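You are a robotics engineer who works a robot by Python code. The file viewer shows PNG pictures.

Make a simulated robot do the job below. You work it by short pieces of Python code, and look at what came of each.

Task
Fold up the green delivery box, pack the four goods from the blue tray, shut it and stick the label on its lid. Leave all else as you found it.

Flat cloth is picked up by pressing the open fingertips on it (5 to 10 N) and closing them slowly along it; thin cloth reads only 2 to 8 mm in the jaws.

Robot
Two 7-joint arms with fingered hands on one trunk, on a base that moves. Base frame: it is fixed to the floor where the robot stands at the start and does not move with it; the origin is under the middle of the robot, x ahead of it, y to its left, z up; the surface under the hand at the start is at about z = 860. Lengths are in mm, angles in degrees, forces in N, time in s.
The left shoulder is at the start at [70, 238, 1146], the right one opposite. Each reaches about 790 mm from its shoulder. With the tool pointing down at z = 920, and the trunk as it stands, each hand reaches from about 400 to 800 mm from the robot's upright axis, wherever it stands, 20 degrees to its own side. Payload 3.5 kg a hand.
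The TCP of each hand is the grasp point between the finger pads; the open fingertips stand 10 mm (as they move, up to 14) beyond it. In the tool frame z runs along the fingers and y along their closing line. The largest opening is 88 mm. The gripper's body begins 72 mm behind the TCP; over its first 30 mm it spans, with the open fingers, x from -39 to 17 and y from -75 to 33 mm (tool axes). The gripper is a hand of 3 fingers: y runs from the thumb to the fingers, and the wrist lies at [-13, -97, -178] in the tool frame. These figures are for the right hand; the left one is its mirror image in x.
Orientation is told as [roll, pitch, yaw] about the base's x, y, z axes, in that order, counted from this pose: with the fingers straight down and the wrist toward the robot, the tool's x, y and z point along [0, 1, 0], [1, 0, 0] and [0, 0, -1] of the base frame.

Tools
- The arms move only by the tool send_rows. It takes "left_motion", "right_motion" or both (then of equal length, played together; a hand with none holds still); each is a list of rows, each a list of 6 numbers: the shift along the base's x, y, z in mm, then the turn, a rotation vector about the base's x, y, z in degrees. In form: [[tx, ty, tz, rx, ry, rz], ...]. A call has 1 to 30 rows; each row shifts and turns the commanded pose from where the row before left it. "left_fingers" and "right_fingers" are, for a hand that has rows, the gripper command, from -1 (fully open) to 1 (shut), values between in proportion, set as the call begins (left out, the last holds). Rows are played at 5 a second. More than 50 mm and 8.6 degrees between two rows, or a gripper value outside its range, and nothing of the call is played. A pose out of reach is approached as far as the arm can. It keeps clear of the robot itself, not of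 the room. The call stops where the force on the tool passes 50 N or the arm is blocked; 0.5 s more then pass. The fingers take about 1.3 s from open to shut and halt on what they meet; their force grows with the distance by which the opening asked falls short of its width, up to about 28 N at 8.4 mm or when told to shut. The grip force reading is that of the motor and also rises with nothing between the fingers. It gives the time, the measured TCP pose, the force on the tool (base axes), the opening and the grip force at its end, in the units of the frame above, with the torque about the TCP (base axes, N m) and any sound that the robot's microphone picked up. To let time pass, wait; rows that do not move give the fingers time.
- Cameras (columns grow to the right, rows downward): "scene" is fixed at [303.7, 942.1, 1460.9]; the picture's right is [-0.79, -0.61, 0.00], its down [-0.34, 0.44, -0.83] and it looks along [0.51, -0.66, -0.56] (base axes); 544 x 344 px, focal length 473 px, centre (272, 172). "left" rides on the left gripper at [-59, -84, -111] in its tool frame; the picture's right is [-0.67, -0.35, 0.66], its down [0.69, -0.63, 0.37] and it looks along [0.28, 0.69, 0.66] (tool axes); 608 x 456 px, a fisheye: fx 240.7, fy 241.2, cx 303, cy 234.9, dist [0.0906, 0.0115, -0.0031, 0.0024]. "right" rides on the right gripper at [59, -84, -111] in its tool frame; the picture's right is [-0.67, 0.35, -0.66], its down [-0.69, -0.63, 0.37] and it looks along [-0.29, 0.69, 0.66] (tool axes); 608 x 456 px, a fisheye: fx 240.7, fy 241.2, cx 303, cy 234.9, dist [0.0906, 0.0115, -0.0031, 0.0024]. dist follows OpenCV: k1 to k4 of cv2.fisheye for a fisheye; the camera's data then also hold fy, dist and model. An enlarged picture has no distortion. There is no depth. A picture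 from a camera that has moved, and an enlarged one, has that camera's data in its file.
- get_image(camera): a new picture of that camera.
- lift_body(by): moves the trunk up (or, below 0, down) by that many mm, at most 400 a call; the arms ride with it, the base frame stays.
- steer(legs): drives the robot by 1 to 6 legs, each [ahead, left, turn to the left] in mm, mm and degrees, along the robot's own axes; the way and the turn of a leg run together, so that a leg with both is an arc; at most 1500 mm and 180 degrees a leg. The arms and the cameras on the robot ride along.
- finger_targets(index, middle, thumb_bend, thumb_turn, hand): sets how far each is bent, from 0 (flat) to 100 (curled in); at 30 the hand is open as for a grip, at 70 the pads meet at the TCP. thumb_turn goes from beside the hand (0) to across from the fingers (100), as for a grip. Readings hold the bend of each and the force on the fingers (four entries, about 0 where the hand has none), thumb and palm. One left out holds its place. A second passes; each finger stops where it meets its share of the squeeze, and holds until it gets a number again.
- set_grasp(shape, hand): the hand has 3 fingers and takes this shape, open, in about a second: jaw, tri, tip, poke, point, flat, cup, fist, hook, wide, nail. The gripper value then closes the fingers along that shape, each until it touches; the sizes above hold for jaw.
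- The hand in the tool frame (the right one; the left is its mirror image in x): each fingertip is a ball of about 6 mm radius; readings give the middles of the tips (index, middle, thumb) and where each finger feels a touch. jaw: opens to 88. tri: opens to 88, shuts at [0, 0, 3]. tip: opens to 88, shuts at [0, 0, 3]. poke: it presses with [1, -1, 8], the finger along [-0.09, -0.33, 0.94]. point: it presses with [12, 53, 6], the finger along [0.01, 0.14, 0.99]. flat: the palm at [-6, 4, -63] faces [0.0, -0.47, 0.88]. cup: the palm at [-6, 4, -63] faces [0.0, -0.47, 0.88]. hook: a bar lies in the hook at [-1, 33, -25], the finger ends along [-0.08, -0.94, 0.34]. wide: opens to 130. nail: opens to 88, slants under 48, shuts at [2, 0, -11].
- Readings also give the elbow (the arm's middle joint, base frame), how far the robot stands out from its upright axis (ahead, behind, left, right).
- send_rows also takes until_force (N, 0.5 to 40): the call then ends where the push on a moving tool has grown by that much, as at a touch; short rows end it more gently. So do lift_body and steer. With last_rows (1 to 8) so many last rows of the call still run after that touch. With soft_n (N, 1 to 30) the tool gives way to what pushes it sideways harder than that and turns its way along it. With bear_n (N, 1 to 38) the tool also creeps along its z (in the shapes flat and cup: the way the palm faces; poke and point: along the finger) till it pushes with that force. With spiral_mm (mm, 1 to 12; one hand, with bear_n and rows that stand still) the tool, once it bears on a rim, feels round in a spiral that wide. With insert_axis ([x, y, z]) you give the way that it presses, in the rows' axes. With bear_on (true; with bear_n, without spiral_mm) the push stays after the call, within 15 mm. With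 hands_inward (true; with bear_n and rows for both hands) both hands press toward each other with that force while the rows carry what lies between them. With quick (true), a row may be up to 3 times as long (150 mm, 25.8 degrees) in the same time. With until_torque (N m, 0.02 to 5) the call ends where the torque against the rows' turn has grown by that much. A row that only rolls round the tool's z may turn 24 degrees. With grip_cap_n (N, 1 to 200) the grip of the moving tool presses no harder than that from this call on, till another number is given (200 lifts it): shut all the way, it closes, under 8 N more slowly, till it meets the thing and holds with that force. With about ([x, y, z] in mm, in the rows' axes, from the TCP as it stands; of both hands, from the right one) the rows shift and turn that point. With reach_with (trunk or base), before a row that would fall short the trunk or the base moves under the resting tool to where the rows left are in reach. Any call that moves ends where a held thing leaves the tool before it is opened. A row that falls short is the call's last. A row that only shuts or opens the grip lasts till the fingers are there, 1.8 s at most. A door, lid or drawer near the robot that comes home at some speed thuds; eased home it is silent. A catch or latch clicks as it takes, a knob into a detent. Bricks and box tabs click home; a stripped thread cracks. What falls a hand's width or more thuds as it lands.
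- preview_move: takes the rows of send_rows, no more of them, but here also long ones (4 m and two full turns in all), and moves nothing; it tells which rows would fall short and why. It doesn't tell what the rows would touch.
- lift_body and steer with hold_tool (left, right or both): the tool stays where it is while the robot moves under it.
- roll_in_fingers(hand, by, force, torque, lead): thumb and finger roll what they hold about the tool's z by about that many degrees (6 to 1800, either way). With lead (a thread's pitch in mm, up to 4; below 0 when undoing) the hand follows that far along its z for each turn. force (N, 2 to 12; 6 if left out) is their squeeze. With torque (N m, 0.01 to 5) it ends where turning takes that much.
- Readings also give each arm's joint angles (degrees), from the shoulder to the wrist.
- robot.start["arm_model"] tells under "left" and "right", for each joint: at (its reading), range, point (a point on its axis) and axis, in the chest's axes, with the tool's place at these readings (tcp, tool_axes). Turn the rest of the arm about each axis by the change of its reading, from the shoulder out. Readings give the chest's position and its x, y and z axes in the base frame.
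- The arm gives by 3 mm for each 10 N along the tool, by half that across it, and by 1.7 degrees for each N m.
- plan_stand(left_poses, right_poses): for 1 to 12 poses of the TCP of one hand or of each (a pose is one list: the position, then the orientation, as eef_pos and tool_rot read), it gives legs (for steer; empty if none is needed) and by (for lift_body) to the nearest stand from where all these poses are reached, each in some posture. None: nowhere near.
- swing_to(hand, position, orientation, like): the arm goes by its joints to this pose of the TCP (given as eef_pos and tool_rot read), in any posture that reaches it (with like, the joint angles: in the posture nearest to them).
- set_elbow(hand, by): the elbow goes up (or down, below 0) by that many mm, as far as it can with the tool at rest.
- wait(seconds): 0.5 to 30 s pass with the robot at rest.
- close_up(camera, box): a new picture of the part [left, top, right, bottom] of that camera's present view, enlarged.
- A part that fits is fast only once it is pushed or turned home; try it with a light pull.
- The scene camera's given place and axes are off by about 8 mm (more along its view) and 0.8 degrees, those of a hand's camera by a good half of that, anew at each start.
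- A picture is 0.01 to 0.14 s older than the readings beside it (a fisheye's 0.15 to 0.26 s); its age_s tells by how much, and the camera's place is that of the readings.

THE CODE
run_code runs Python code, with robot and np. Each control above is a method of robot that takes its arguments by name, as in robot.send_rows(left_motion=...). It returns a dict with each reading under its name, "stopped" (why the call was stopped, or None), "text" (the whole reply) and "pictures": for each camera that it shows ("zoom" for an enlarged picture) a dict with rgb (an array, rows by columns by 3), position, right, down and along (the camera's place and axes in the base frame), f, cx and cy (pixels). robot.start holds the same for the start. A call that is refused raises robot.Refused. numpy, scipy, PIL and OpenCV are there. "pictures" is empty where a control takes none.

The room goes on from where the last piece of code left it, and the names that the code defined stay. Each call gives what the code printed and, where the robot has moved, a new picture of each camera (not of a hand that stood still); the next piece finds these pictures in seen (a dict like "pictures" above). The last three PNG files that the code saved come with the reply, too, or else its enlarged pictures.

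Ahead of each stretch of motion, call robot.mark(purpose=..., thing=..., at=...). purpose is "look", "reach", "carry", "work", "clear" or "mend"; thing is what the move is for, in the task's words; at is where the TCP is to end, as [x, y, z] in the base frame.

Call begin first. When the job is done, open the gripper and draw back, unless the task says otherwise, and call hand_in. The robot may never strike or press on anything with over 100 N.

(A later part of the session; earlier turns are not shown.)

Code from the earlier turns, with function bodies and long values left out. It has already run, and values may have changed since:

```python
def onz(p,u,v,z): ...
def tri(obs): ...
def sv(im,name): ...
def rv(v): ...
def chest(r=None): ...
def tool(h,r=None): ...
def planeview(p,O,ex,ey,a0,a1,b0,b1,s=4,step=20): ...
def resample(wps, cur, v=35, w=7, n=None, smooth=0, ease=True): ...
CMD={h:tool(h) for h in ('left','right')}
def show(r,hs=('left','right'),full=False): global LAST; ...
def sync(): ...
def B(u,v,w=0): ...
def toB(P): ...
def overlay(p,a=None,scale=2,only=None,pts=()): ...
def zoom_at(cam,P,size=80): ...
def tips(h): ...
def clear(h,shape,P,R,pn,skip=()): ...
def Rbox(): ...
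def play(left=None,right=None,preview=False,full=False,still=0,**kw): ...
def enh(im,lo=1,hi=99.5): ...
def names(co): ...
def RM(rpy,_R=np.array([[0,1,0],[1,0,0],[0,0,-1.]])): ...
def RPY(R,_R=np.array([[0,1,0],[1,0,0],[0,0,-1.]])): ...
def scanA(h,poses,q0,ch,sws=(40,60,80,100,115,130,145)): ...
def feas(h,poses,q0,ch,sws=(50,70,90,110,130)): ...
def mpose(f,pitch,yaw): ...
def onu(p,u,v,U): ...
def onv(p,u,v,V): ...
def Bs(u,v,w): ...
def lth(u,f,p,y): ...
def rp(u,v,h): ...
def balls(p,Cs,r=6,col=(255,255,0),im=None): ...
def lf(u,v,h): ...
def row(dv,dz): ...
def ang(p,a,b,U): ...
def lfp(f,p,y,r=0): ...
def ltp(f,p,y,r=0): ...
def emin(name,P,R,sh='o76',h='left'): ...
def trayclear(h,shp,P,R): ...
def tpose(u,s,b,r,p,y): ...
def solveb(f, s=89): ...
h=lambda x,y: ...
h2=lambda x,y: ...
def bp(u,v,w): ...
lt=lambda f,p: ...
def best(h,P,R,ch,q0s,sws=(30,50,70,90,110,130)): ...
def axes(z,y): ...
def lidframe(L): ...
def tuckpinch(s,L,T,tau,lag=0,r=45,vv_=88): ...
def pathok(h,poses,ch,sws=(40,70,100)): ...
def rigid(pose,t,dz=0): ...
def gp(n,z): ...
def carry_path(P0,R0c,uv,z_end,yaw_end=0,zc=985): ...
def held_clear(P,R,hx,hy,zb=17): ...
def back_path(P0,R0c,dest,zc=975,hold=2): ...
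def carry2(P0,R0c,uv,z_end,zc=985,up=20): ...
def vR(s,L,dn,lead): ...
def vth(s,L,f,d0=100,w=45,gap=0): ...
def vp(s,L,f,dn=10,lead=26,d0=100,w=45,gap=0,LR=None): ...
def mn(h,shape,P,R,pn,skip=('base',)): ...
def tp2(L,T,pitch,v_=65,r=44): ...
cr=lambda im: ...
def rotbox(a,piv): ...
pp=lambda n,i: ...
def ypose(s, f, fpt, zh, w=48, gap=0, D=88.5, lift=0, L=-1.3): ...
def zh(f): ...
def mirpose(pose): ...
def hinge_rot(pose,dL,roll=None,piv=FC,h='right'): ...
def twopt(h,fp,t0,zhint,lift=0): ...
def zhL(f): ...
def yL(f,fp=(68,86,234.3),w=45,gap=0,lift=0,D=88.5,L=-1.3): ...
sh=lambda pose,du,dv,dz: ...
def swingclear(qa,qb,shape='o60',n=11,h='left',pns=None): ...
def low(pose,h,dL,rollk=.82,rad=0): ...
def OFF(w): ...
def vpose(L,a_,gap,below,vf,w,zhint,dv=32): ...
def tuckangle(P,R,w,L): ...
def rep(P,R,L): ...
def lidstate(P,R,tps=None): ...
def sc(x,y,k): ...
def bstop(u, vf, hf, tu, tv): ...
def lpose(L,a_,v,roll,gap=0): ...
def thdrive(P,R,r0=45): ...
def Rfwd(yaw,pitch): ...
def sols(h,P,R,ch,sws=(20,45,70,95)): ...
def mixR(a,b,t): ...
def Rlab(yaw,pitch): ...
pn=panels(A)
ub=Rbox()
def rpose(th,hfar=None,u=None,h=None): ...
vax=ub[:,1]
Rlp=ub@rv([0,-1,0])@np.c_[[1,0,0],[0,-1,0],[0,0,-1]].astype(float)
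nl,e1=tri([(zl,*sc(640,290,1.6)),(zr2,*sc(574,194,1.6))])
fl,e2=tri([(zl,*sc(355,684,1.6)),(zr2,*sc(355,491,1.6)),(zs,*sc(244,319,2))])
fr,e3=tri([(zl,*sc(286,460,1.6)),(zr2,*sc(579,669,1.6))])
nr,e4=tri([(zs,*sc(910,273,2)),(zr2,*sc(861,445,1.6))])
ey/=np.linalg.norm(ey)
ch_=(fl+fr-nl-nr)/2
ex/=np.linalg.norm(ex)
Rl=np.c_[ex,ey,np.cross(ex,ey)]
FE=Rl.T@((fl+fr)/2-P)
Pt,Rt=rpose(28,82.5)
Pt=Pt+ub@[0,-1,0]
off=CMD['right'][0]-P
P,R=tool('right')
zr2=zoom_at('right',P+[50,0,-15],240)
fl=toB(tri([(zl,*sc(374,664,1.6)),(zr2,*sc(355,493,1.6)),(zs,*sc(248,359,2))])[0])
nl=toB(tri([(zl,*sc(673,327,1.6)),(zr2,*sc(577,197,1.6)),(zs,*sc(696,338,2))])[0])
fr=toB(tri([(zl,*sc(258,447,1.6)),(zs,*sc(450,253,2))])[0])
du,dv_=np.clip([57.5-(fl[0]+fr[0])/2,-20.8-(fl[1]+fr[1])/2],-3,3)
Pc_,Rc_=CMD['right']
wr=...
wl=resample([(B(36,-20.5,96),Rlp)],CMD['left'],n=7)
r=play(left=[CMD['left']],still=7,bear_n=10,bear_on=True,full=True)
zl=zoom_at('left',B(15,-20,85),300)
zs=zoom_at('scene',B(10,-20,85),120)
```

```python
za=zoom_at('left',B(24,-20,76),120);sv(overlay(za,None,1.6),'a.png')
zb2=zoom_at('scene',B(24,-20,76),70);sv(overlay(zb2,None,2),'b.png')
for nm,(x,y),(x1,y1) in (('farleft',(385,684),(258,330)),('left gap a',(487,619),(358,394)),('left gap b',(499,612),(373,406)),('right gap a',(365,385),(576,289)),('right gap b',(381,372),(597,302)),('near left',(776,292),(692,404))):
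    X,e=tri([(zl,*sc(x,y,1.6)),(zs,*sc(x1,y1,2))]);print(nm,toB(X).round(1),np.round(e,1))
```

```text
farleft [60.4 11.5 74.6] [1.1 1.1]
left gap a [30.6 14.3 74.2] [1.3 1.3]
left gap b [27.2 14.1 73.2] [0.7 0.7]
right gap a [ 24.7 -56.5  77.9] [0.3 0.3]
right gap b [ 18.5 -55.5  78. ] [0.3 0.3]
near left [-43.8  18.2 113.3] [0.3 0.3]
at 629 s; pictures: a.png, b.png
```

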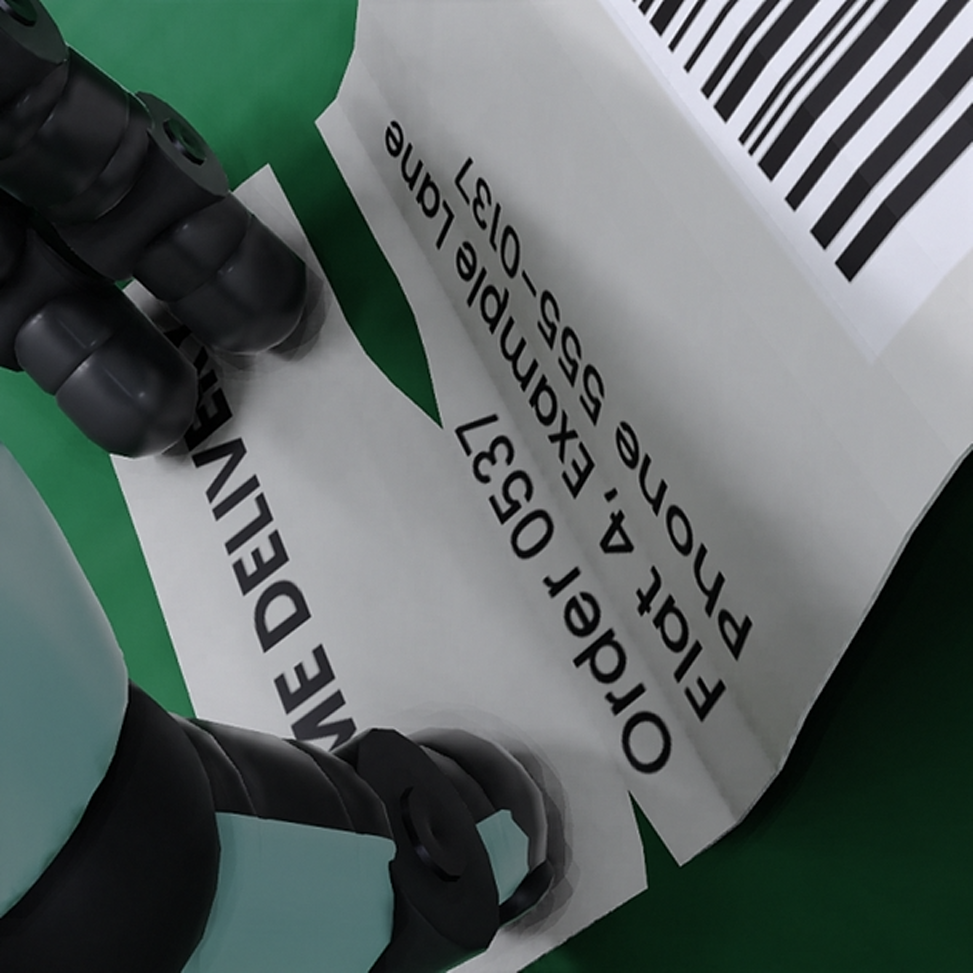

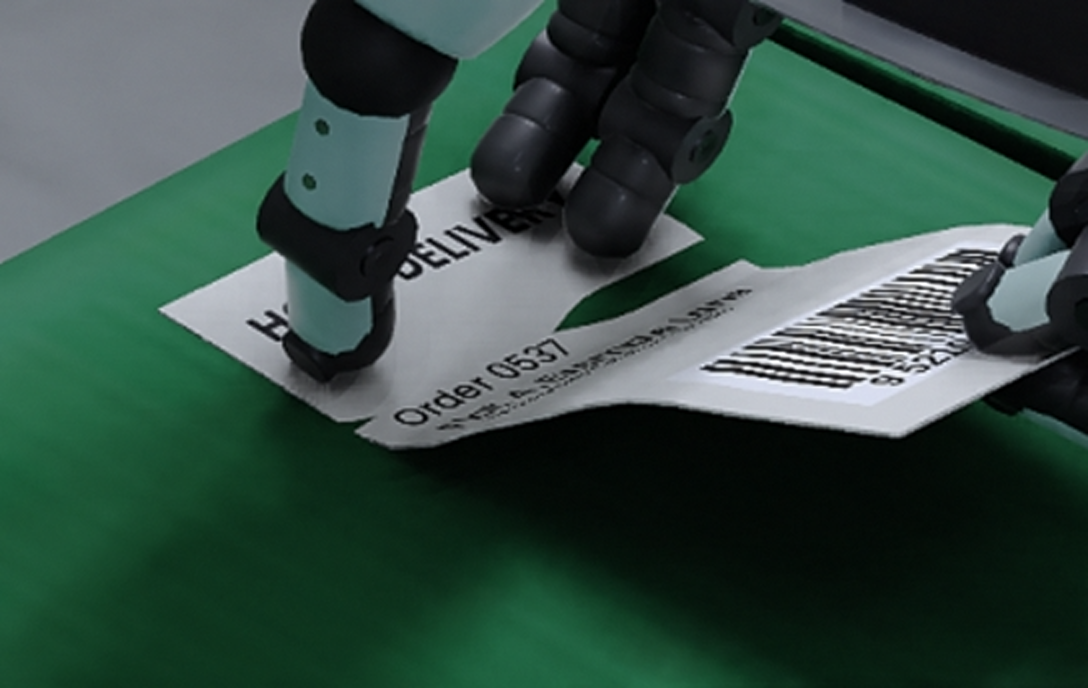

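```python
hz=863.3+75.6
print('far edge L',[toB(onz(za,*sc(x,y,1.6),hz)).round(1)[:2].tolist() for x,y in ((110,456),(190,714))],toB(onz(zl,*sc(385,684,1.6),hz)).round(1))
print('far edge S',[toB(onz(zb2,*sc(x,y,2),hz)).round(1)[:2].tolist() for x,y in ((160,310),(278,253),(470,169))])
print('left edge S',[toB(onz(zb2,*sc(x,y,2),hz)).round(1)[:2].tolist() for x,y in ((160,310),(338,421),(394,448))],'L',[toB(onz(za,*sc(x,y,1.6),hz)).round(1)[:2].tolist() for x,y in ((455,968),(647,887),(740,820))])
print('right edge S',[toB(onz(zb2,*sc(x,y,2),hz)).round(1)[:2].tolist() for x,y in ((578,164),(705,239),(742,260))],'L',[toB(onz(za,*sc(x,y,1.6),hz)).round(1)[:2].tolist() for x,y in ((130,282),(270,165),(316,122))])
zs2=zoom_at('scene',B(0,0,70),190)
sv(planeview(zs2,B(0,0,75.6),-Rbox()[:,1],-Rbox()[:,0],-135,135,-95,95,s=3.5),'a.png')
sv(planeview(zl,B(0,0,75.6),-Rbox()[:,1],-Rbox()[:,0],-135,135,-95,95,s=3.5),'b.png')
```

```text
far edge L [[54.8, -47.3], [57.5, -20.0]] [58.4 12.  75.6]
far edge S [[60.7, 12.5], [59.8, -11.5], [56.8, -49.9]]
left edge S [[60.7, 12.5], [30.0, 15.9], [21.8, 15.4]] L [[44.8, 10.7], [28.7, 14.4], [20.5, 14.7]]
right edge S [[48.5, -62.7], [26.6, -59.8], [20.5, -59.2]] L [[44.7, -61.8], [25.5, -59.3], [19.2, -58.9]]
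at 629 s; pictures: a.png, b.png
```

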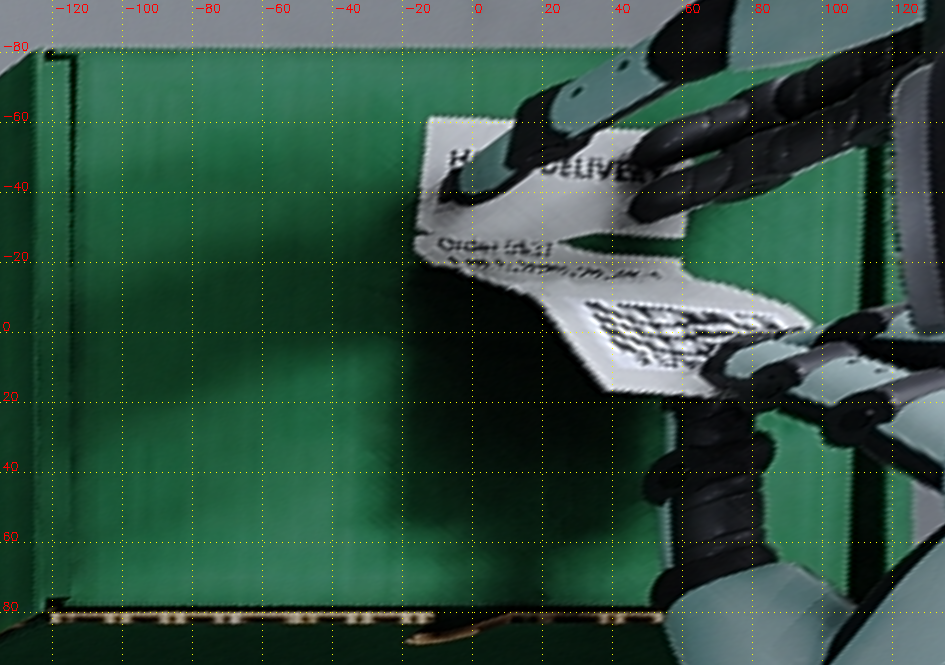

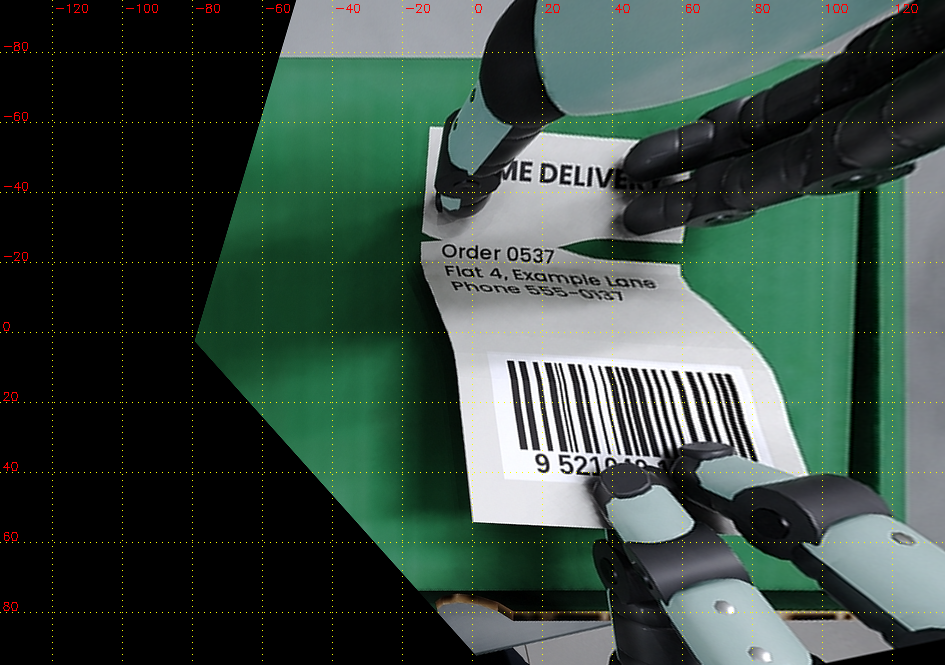

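```python
Pc_,Rc_=CMD['right'];dirn=ub@np.array([-.9,-.43,0])
wr=[(Pc_,Rc_)]*3+[(Pc_+dirn*d,Rc_) for d in (3,7,11,15,20,25,30)]
print([clear('right','o10',*x,pn)['th'] for x in wr[2::2]])
robot.mark(purpose='clear',thing='label',at=wr[-1][0].round().tolist())
r=play(right=wr,right_fingers=1-2*16/130,until_force=6,full=True);show(r,('left',))
zl=zoom_at('left',B(0,-20,80),300);sv(overlay(zl,None,1.6,pts=[B(57.5,17.2,75.7),B(57.5,-58.8,75.7),B(-57.5,17.2,73.3),B(-57.5,-58.8,73.3)]),'a.png')
zs=zoom_at('scene',B(0,-20,85),130);sv(overlay(zs,None,2,pts=[B(57.5,17.2,75.7),B(57.5,-58.8,75.7),B(-57.5,17.2,73.3),B(-57.5,-58.8,73.3)]),'c.png')
```

```text
[('F', 11), ('F', 12), ('F', 13), ('F', 14)]
t 632.9 stopped None
  right [439.2, 109.5, 973.6] [-8.6, -74.6, 8.9] F [0.0, 0.3, 0.5] w 16.2 gf 0.1 ff [0.0, 0.0, 0.0, 0.1, 0.0, 0.1] touch None
     q [33.4, 24.7, -76.3, 125.1, 64.7, 105.9, -139.2] elbow [246.7, -191.1, 886.0] wide bend [64.0, 63.0, 63.0, 100.0] tips [[4.5, 12.7, 2.8], [-9.0, 13.8, 2.8], [0.3, -15.3, 3.1]]
   ['stops so far: 2, the hardest at 53 N']
   base [45.0, 130.7, 0.3] chest [58.0, 132.7, 1146.5] [-224.0, 231.0]
t 632.9 stopped None
  left [543.1, 99.1, 946.7] [1.1, -0.1, -102.9] F [-2.1, -0.3, 10.7] w 37.1 gf 0.0 ff [0.0, 3.6, 0.1, 0.2, 7.0, 0.0] touch [None, [8.4, 23.1, 10.2], [-4.6, -28.6, 10.0]]
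   ['stops so far: 2, the hardest at 53 N']
at 633 s; pictures: scene, right, a.png, c.png
```

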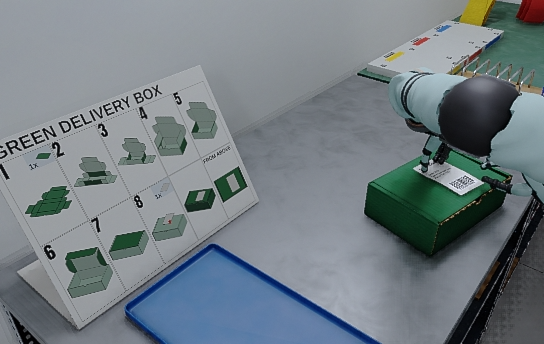

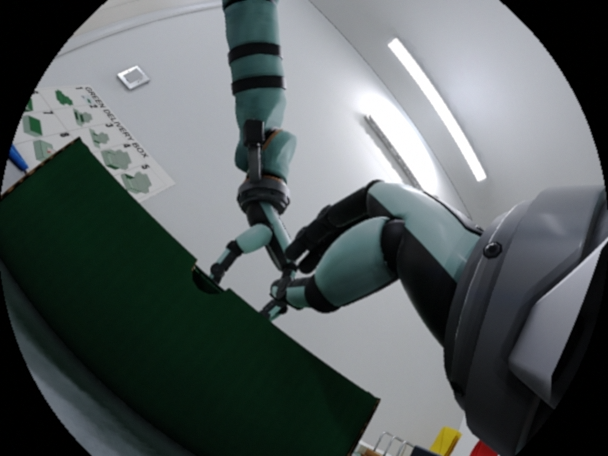

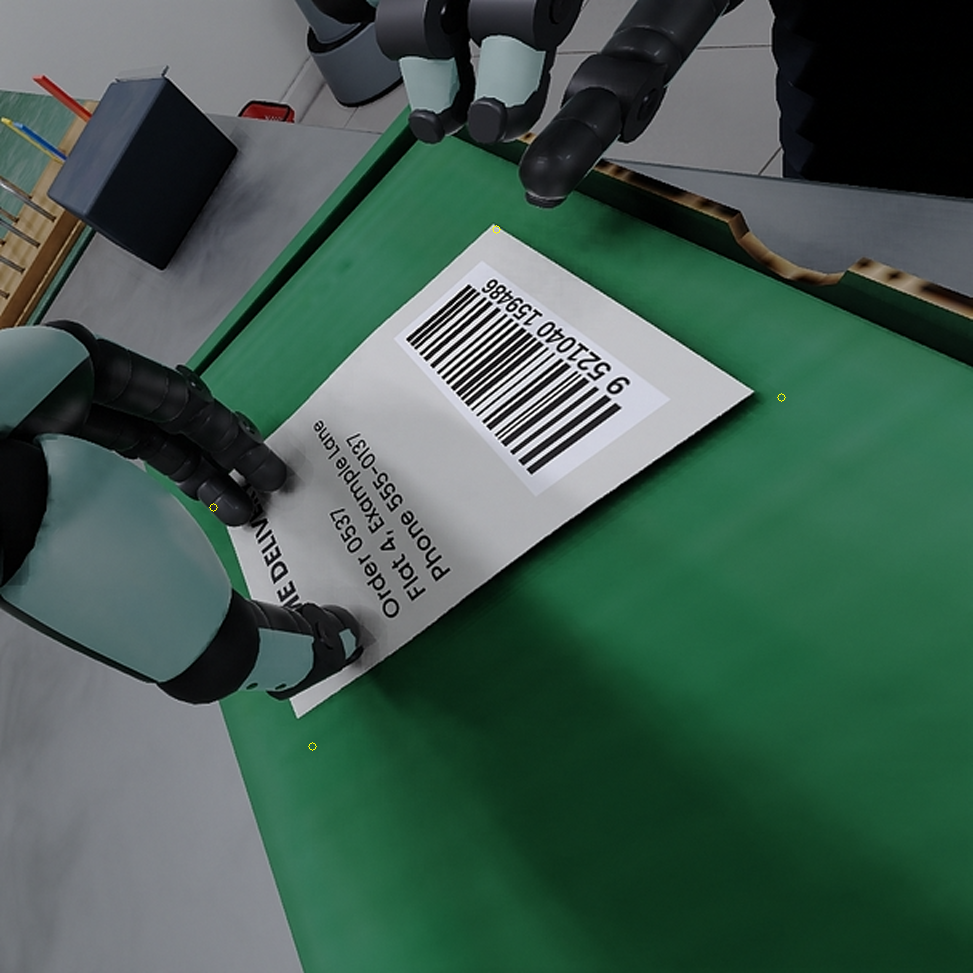

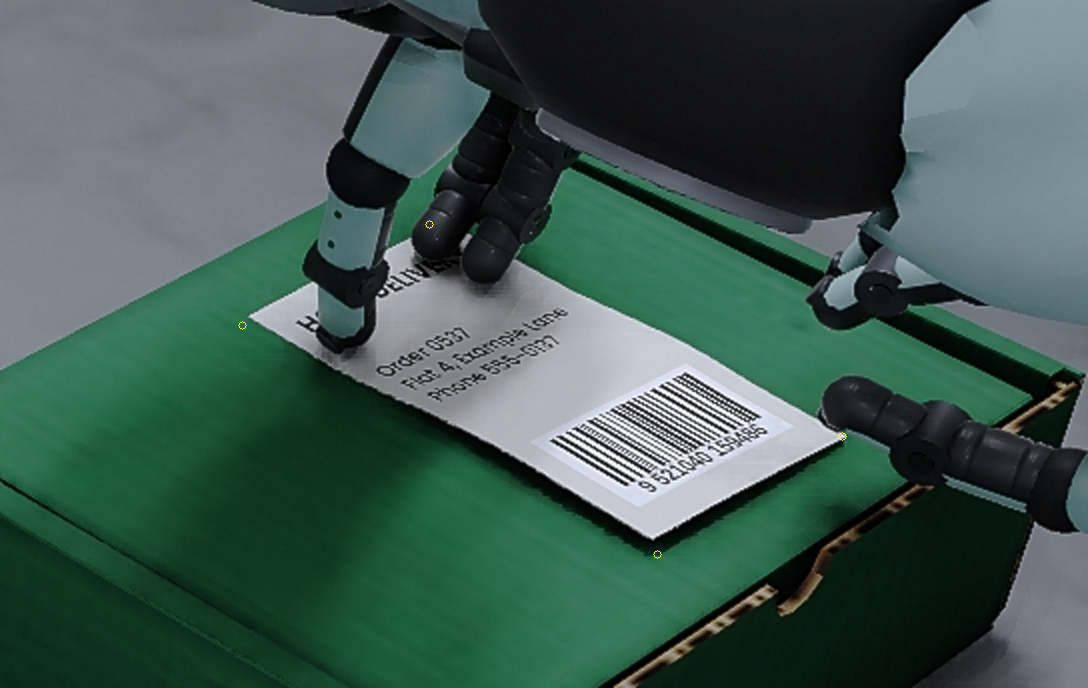

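```python
Pc_,Rc_=CMD['right']
Rr1=rv([0,0,5])@Rc_;Rr2=rv([0,0,8])@rv([0,8,0])@Rc_
wr1=resample([(Pc_+[-8,-18,18],Rc_),(np.array([428,35,1025.]),Rr1)],CMD['right'],n=5,smooth=1)
wr2=resample([(np.array([440,-70,1065.]),Rr2)],wr1[-1],n=5)
def hop(u,h0):
    K=CMD['left'];b=toB(tool('left')[0])
    return resample([(B(b[0]-3,-21.5,h0+11),Rlp),(B(u+5,-21.5,h0+11),Rlp),(B(u,-21.5,h0+3),Rlp)],K,n=5,ease=False)
Rlp=ub@rv([0,-1,0])@rv([1.5,0,0])@np.c_[[1,0,0],[0,-1,0],[0,0,-1]].astype(float)   # fingers a little lower, to share the push with the thumb
print((ub.T@Rlp@np.array([0,25.,0])).round(2))
sync_l=tool('left');CMD['left']=(CMD['left'][0],CMD['left'][1])
wl=hop(-1,85.5)
print(toB(CMD['left'][0]).round(1),[toB(x[0]).round(1).tolist() for x in wl])
r=play(left=wl+[wl[-1]]*5,right=wr1+wr2,preview=True)
```

```text
[  0.  -25.   -0.7]
[ 37.7 -21.4  84.3] [[34.3, -21.5, 94.1], [25.7, -21.5, 96.5], [15.3, -21.5, 96.5], [4.9, -21.5, 96.5], [-1.0, -21.5, 88.5]]
10 rows: right hand would fall short: row 6, 7, 8, 9, 10 (row 6: joint 4 at its end (1 is at the shoulder); short by 6.0 mm and 1.0 degrees; the last pose is in reach with the trunk moved by 100.0 mm; with reach_with the robot looks for a place from which the rows are in reach)
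left fingertips at the last pose, as now bent (base frame): [[496.0, 85.0, 943.0], [510.0, 83.0, 943.0], [512.0, 134.0, 945.0]]
right fingertips at the last pose, as now bent (base frame): [[446.0, -64.0, 1073.0], [448.0, -78.0, 1075.0], [436.0, -72.0, 1048.0]]
at 633 s; pictures: scene
```

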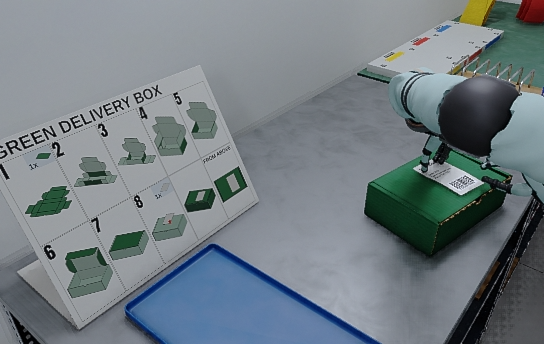

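```python
wr1=resample([(Pc_+[-4,-18,18],Rc_),(np.array([440,30,1015.]),Rr1)],CMD['right'],n=5,smooth=1)
wr2=resample([(np.array([465,-85,1030.]),rv([0,0,8])@Rc_)],wr1[-1],n=5)
def hop(u,h0):
    b=toB(tool('left')[0])
    return [(B(b[0],-21.5,h0+10),Rlp)]+[(B(b[0]+(u-b[0])*k,-21.5,h0+d),Rlp) for k,d in ((.25,14),(.65,14),(.95,10),(1,5))]
wl=hop(-1,85.5)
r=play(left=wl+[wl[-1]]*5,right=wr1+wr2,preview=True)
if 'every row is in reach' in r['text']:
    robot.mark(purpose='work',thing='label',at=B(-1,-21.5,84).round().tolist())
    r=play(left=wl,right=wr1);print(toB(tool('left')[0]).round(1))
    r=play(left=[CMD['left']],still=5,bear_n=12,full=True)
    print([toB(x).round(1) for x in tips('left')])
    zl=zoom_at('left',B(0,-20,80),300);sv(overlay(zl,None,1.6,pts=[B(57.5,17.2,75.7),B(57.5,-58.8,75.7),B(-57.5,17.2,73.3),B(-57.5,-58.8,73.3)]),'a.png')
    zs=zoom_at('scene',B(0,-20,85),130);sv(overlay(zs,None,2,pts=[B(57.5,17.2,75.7),B(57.5,-58.8,75.7),B(-57.5,17.2,73.3),B(-57.5,-58.8,73.3)]),'c.png')
```

```text
10 rows: every row is in reach
left fingertips at the last pose, as now bent (base frame): [[496.0, 85.0, 945.0], [510.0, 83.0, 945.0], [513.0, 134.0, 947.0]]
right fingertips at the last pose, as now bent (base frame): [[469.0, -80.0, 1040.0], [471.0, -93.0, 1041.0], [462.0, -87.0, 1013.0]]
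t 634.7 stopped None
  left [506.3, 109.2, 949.1] [0.6, 1.7, -103.4] F [-0.5, 0.2, 0.3] w 37.3 gf 0.0 ff [0.1, 0.1, 0.0, 0.0, 0.0, 0.0] touch None
  right [439.8, 29.1, 1013.7] [-8.5, -74.5, 13.7] F [-0.4, 0.4, -0.4] w 16.2 gf 0.0 ff [0.0, 0.0, 0.1, 0.1, 0.0, 0.0] touch None
   ['stops so far: 2, the hardest at 53 N']
[ -1.7 -20.6  85.8]
t 636.4 stopped None
  left [505.5, 107.7, 945.0] [1.0, 1.1, -103.4] F [1.1, -0.5, 13.4] w 37.3 gf 0.0 ff [4.4, 8.3, 0.0, 0.0, 0.1, 0.0] touch [[-7.7, 24.2, 9.8], [10.3, 22.9, 8.4], None]
     q [108.8, 40.5, -102.1, 91.5, -54.1, 46.7, 111.3] elbow [405.6, 428.7, 1234.3] wide bend [54.0, 53.0, 54.0, 100.0] tips [[-5.3, 23.8, 3.5], [8.7, 23.3, 2.9], [0.0, -26.2, 3.2]]
   ['stops so far: 2, the hardest at 53 N']
   base [45.0, 130.7, 0.3] chest [58.1, 131.3, 1146.3] [-224.0, 231.0]
[array([ -7.4, -46. ,  77.7]), array([  6.6, -45.5,  78.5]), array([-2.,  4., 79.])]
at 636 s; pictures: scene, right, left, a.png, c.png
```

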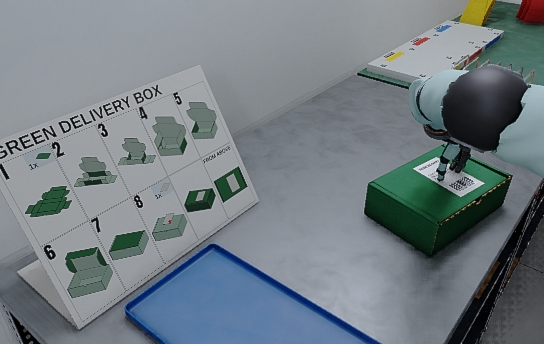

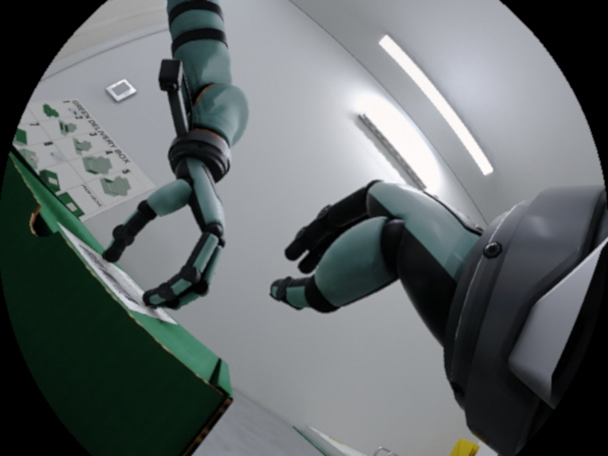

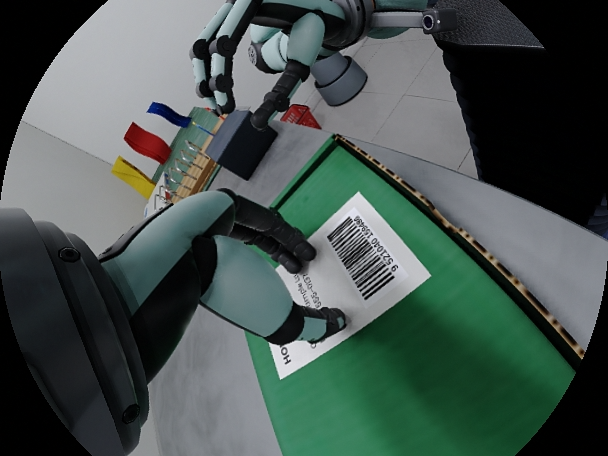

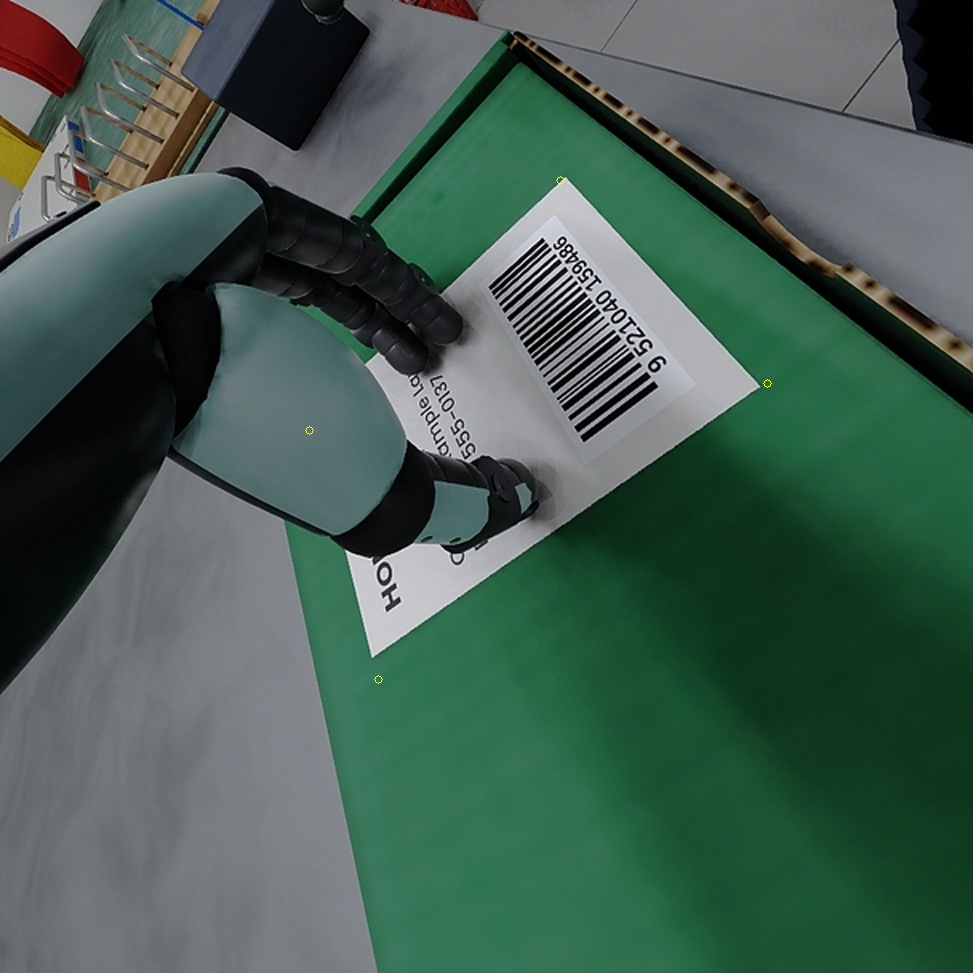

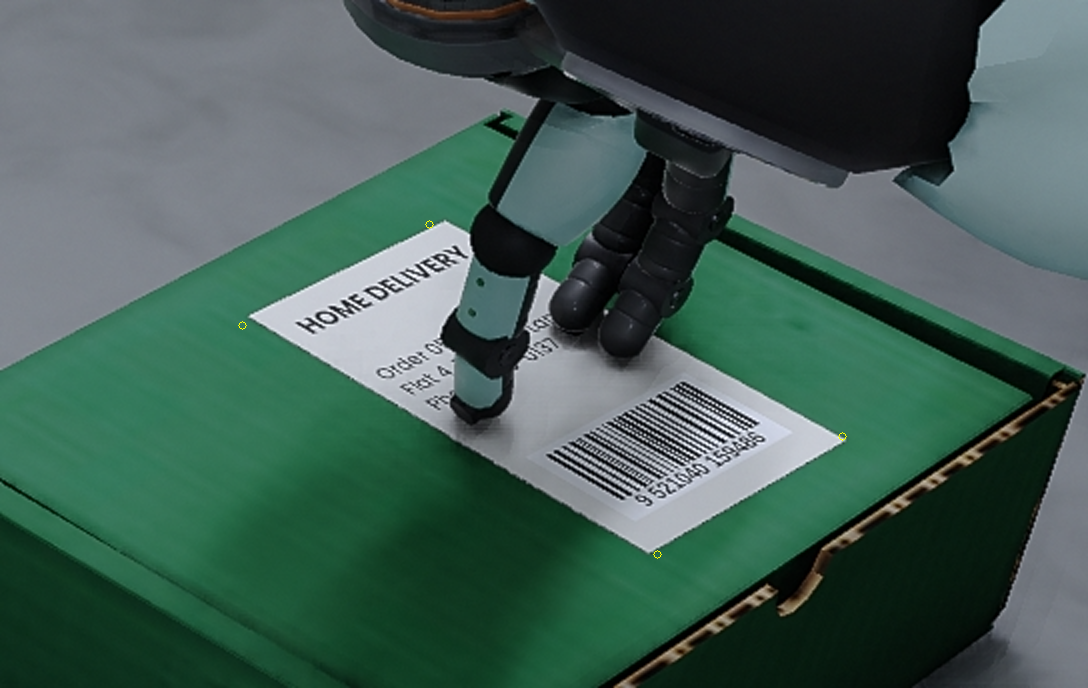

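```python
Rlp=ub@rv([0,-1,0])@rv([0.3,0,0])@np.c_[[1,0,0],[0,-1,0],[0,0,-1]].astype(float)
def hop(u,h0):
    b=toB(tool('left')[0])
    return [(B(b[0],-21,b[2]+12),Rlp)]+[(B(b[0]+(u-b[0])*k,-21,h0+d),Rlp) for k,d in ((.25,16),(.65,16),(.95,13),(1,9))]
wl=hop(-41,83)
robot.mark(purpose='work',thing='label',at=B(-41,-21,82).round().tolist())
r=play(left=wl,right=wr2,right_fingers=1-2*88/130);print(toB(tool('left')[0]).round(1))
r=play(left=[CMD['left']],still=5,bear_n=12,full=True)
print([toB(x).round(1) for x in tips('left')])
zl=zoom_at('left',B(-10,-20,80),300);sv(overlay(zl,None,1.6),'a.png')
zs=zoom_at('scene',B(0,-20,85),130);sv(overlay(zs,None,2,pts=[B(57.5,17.2,75.7),B(57.5,-58.8,75.7),B(-57.5,17.2,73.3),B(-57.5,-58.8,73.3)]),'c.png')
```

```text
t 637.8 stopped None
  left [481.4, 116.3, 958.6] [0.7, 0.8, -103.4] F [0.1, 0.2, -0.1] w 38.1 gf 0.1 ff [0.1, 0.0, 0.0, 0.0, 0.0, 0.1] touch None
  right [450.9, -27.3, 1020.7] [-7.8, -74.8, 14.5] F [-0.4, -0.5, 0.2] w 82.6 gf 0.1 ff [0.2, 0.0, 0.1, 0.0, 0.0, 0.0] touch None
   ['right hand out of reach, approached as far as the arm can: row 3 (row 3: joint 4 at its end (1 is at the shoulder); short by 14.0 mm and 0.0 degrees)', 'stops so far: 2, the hardest at 53 N']
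[-27.6 -19.4  95.3]
t 639.5 stopped None
  left [481.8, 116.3, 946.4] [0.8, 0.4, -103.4] F [-0.5, 0.5, 14.4] w 37.6 gf 0.0 ff [10.1, 4.1, 0.0, 0.0, 0.1, 0.1] touch [[-8.1, 25.5, 10.2], [10.4, 23.1, 8.9], None]
     q [109.4, 43.5, -103.1, 98.6, -54.7, 42.4, 115.1] elbow [399.8, 441.4, 1240.2] wide bend [54.0, 54.0, 53.0, 100.0] tips [[-5.6, 23.8, 3.7], [8.7, 24.7, 2.8], [0.0, -26.2, 3.2]]
   ['stops so far: 2, the hardest at 53 N']
   base [45.0, 130.7, 0.3] chest [57.4, 131.3, 1147.3] [-224.0, 231.0]
[array([-32.8, -43.1,  79.2]), array([-18.5, -44. ,  80.2]), array([-27.1,   6.9,  80.1])]
at 640 s; pictures: scene, right, left, a.png, c.png
```

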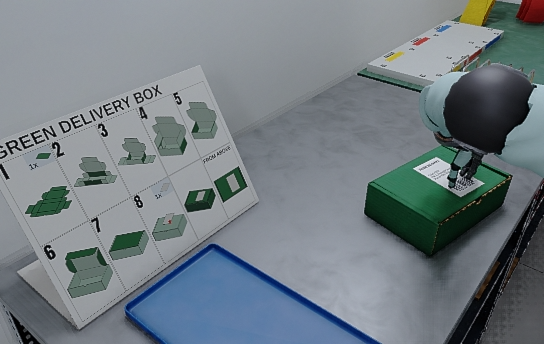

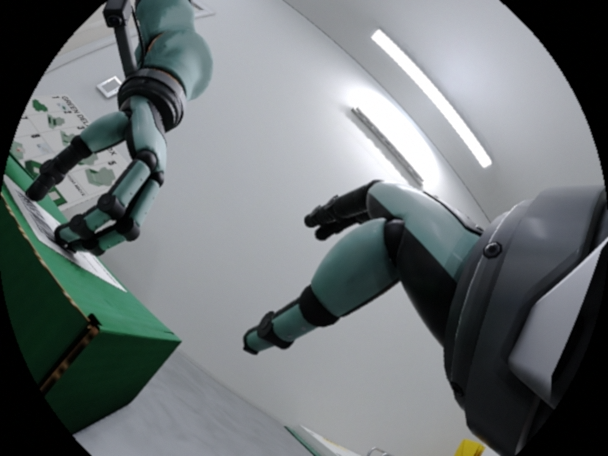

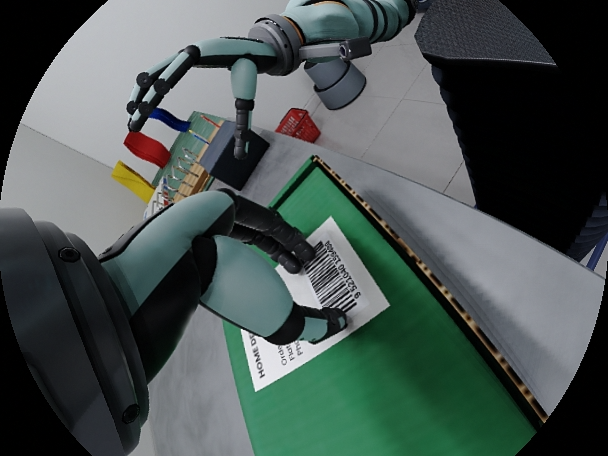

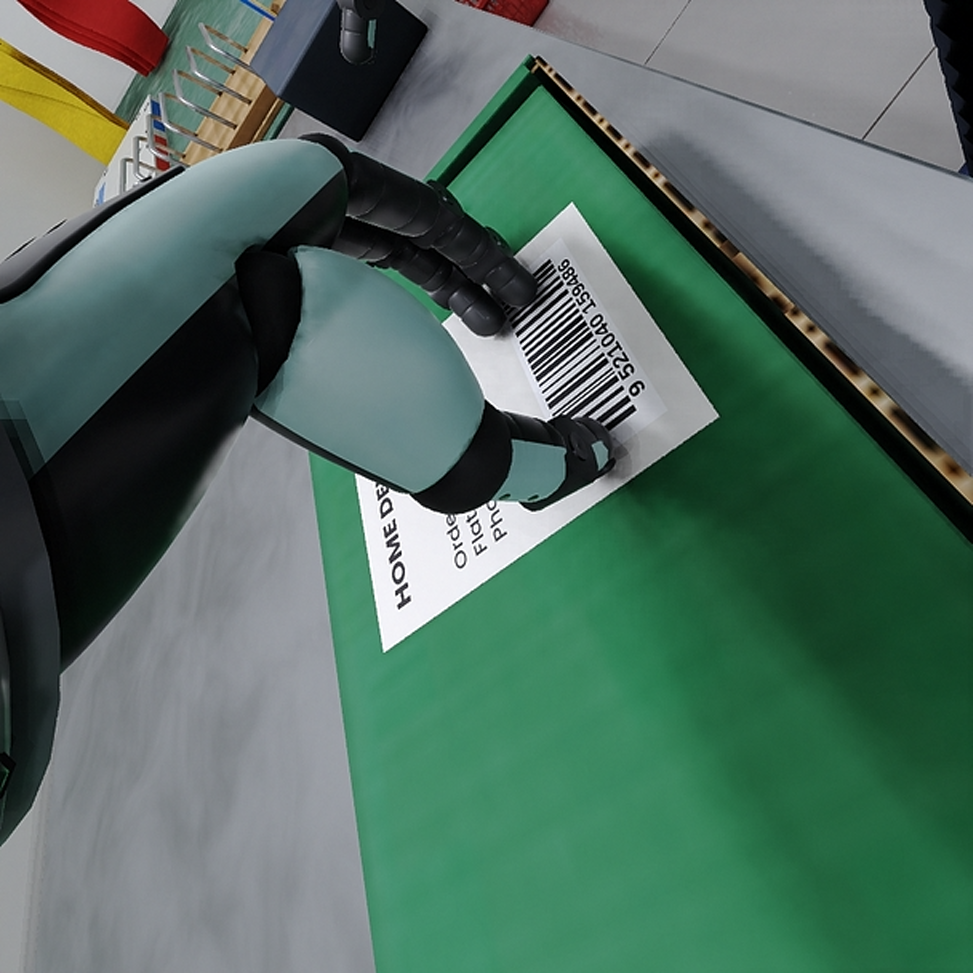

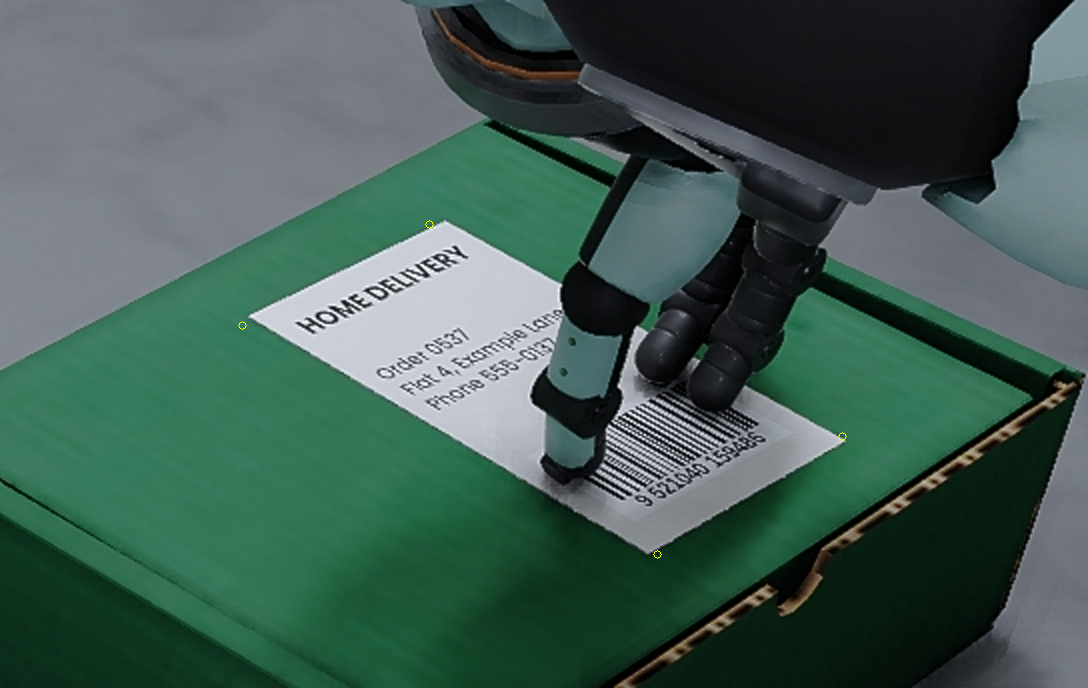

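```python
Rlp=ub@rv([0,-1,0])@rv([-1.0,0,0])@np.c_[[1,0,0],[0,-1,0],[0,0,-1]].astype(float)
b=toB(tool('left')[0])
wl=[(B(b[0],-20.5,b[2]+10),Rlp),(B(b[0]-6,-20.5,97),Rlp),(B(-41,-20.5,96),Rlp),(B(-44,-20.5,92),Rlp)]
robot.mark(purpose='work',thing='label',at=B(-44,-20.5,82).round().tolist())
r=play(left=wl);print(toB(tool('left')[0]).round(1))
r=play(left=[CMD['left']],still=5,bear_n=12,full=True)
print([toB(x).round(1) for x in tips('left')])
zl=zoom_at('left',B(-20,-20,80),300);sv(overlay(zl,None,1.6),'a.png')
zs=zoom_at('scene',B(0,-20,85),130);sv(overlay(zs,None,2,pts=[B(57.5,17.2,75.7),B(57.5,-58.8,75.7),B(-57.5,17.2,73.3),B(-57.5,-58.8,73.3)]),'c.png')
```

```text
t 640.7 stopped None
  left [466.0, 121.5, 949.8] [0.9, -0.4, -103.5] F [0.1, 0.6, 0.3] w 37.3 gf 0.0 ff [0.1, 0.1, 0.1, 0.0, 0.1, 0.1] touch None
   ['stops so far: 2, the hardest at 53 N']
[-43.7 -17.9  86.5]
t 642.1 stopped None
  left [464.9, 119.6, 943.7] [1.0, -0.5, -103.3] F [0.5, -0.2, 12.2] w 39.4 gf 0.0 ff [2.6, 4.5, 0.1, 0.0, 4.8, 0.1] touch [[-8.0, 25.7, 9.8], [9.8, 24.3, 9.4], [-4.2, -28.3, 9.3]]
     q [109.8, 45.7, -103.8, 103.5, -55.1, 38.8, 117.9] elbow [393.1, 452.4, 1245.6] wide bend [53.0, 53.0, 50.0, 100.0] tips [[-4.4, 24.8, 3.1], [8.2, 25.3, 3.4], [-0.4, -25.9, 2.2]]
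   ['stops so far: 2, the hardest at 53 N']
   base [45.0, 130.7, 0.3] chest [57.5, 132.6, 1146.2] [-224.0, 231.0]
[array([-48.7, -44.8,  77.4]), array([-36.1, -45.3,  77.4]), array([-44.7,   5.9,  78. ])]
at 642 s; pictures: scene, left, a.png, c.png
```

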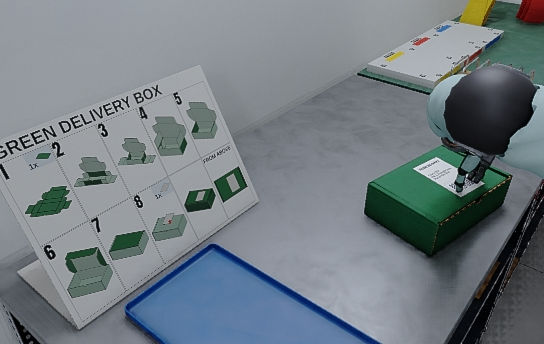

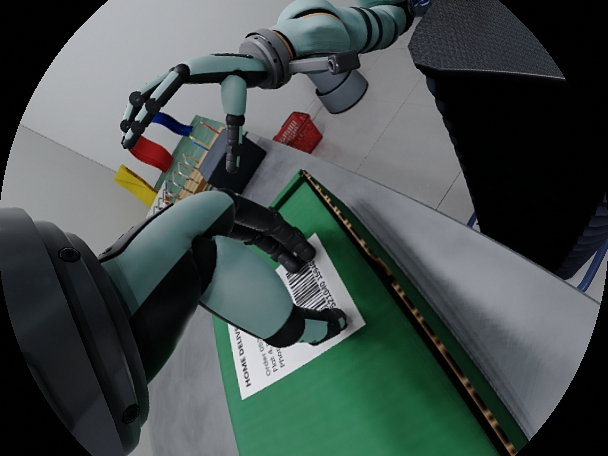

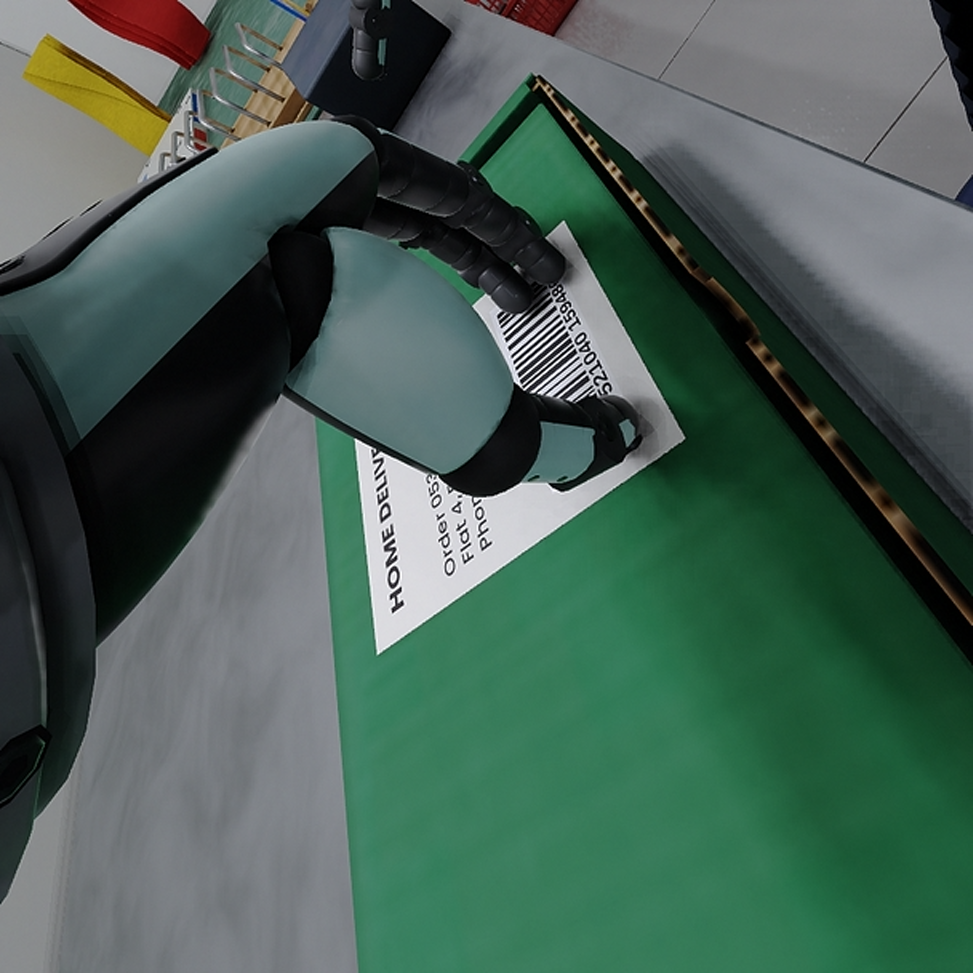

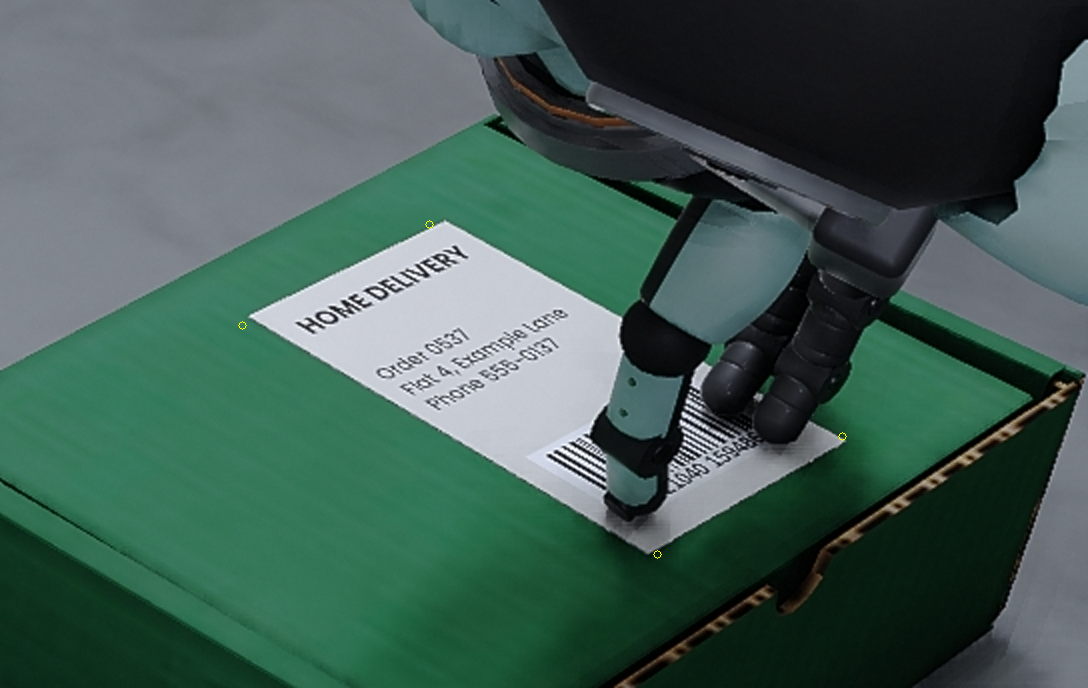

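```python
sync()
K=CMD['left'];Rend=rv([0,0,12])@K[1]
wl=resample([(K[0]+[0,0,40],K[1]),(np.array([490,215,1085.]),Rend)],K,v=28,smooth=1)
Kr=CMD['right'];wr=resample([(np.array([490,-95,1040.]),Kr[1])],Kr,n=len(wl))
r=play(left=wl,right=wr,preview=True)
if 'every row is in reach' in r['text']:
    robot.mark(purpose='clear',thing='green delivery box with its label',at=wl[-1][0].round().tolist())
    r=play(left=wl,right=wr,left_fingers=1-2*88/130,right_fingers=1-2*88/130,full=True)
    zl=zoom_at('left',B(0,0,75),280);sv(overlay(zl,None,1.6),'a.png')
    zs=zoom_at('scene',B(0,0,60),190);sv(overlay(zs,None,2),'b.png')
    zr=zoom_at('right',B(0,-20,75),200);sv(enh(overlay(zr,None,1.6)),'c.png')
```

```text
8 rows: every row is in reach
left fingertips at the last pose, as now bent (base frame): [[485.0, 190.0, 1078.0], [499.0, 190.0, 1079.0], [491.0, 241.0, 1079.0]]
right fingertips at the last pose, as now bent (base frame): [[504.0, -87.0, 1087.0], [507.0, -101.0, 1087.0], [478.0, -99.0, 991.0]]
t 644.8 stopped None
  left [488.3, 214.7, 1083.6] [1.1, -0.5, -91.4] F [0.1, 0.8, -0.7] w 82.6 gf 0.0 ff [0.0, 0.0, 0.1, 0.0, 0.0, 0.1] touch None
     q [122.4, 67.1, -102.0, 106.7, -52.3, 56.4, 117.4] elbow [322.8, 536.8, 1309.9] wide bend [30.0, 30.0, 35.0, 97.0] tips [[-5.1, 49.3, 2.1], [9.2, 50.3, 2.7], [-0.1, -49.3, 2.0]]
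  right [490.7, -95.9, 1039.7] [-7.5, -74.8, 14.2] F [0.4, 0.4, 0.1] w 82.6 gf 0.1 ff [0.0, 0.0, 0.1, 0.0, 0.0, 0.0] touch None
     q [-5.8, 27.5, -6.8, 141.3, 130.5, 22.8, -124.0] elbow [56.3, -240.5, 875.5] wide bend [30.0, 30.0, 35.0, 97.0] tips [[4.8, 49.6, 1.6], [-8.6, 50.6, 4.1], [-0.4, -50.2, 1.0]]
   ['stops so far: 2, the hardest at 53 N']
   base [45.0, 130.7, 0.3] chest [59.2, 132.4, 1147.4] [-224.0, 231.0]
at 645 s; pictures: scene, right, left, a.png, b.png, c.png
```

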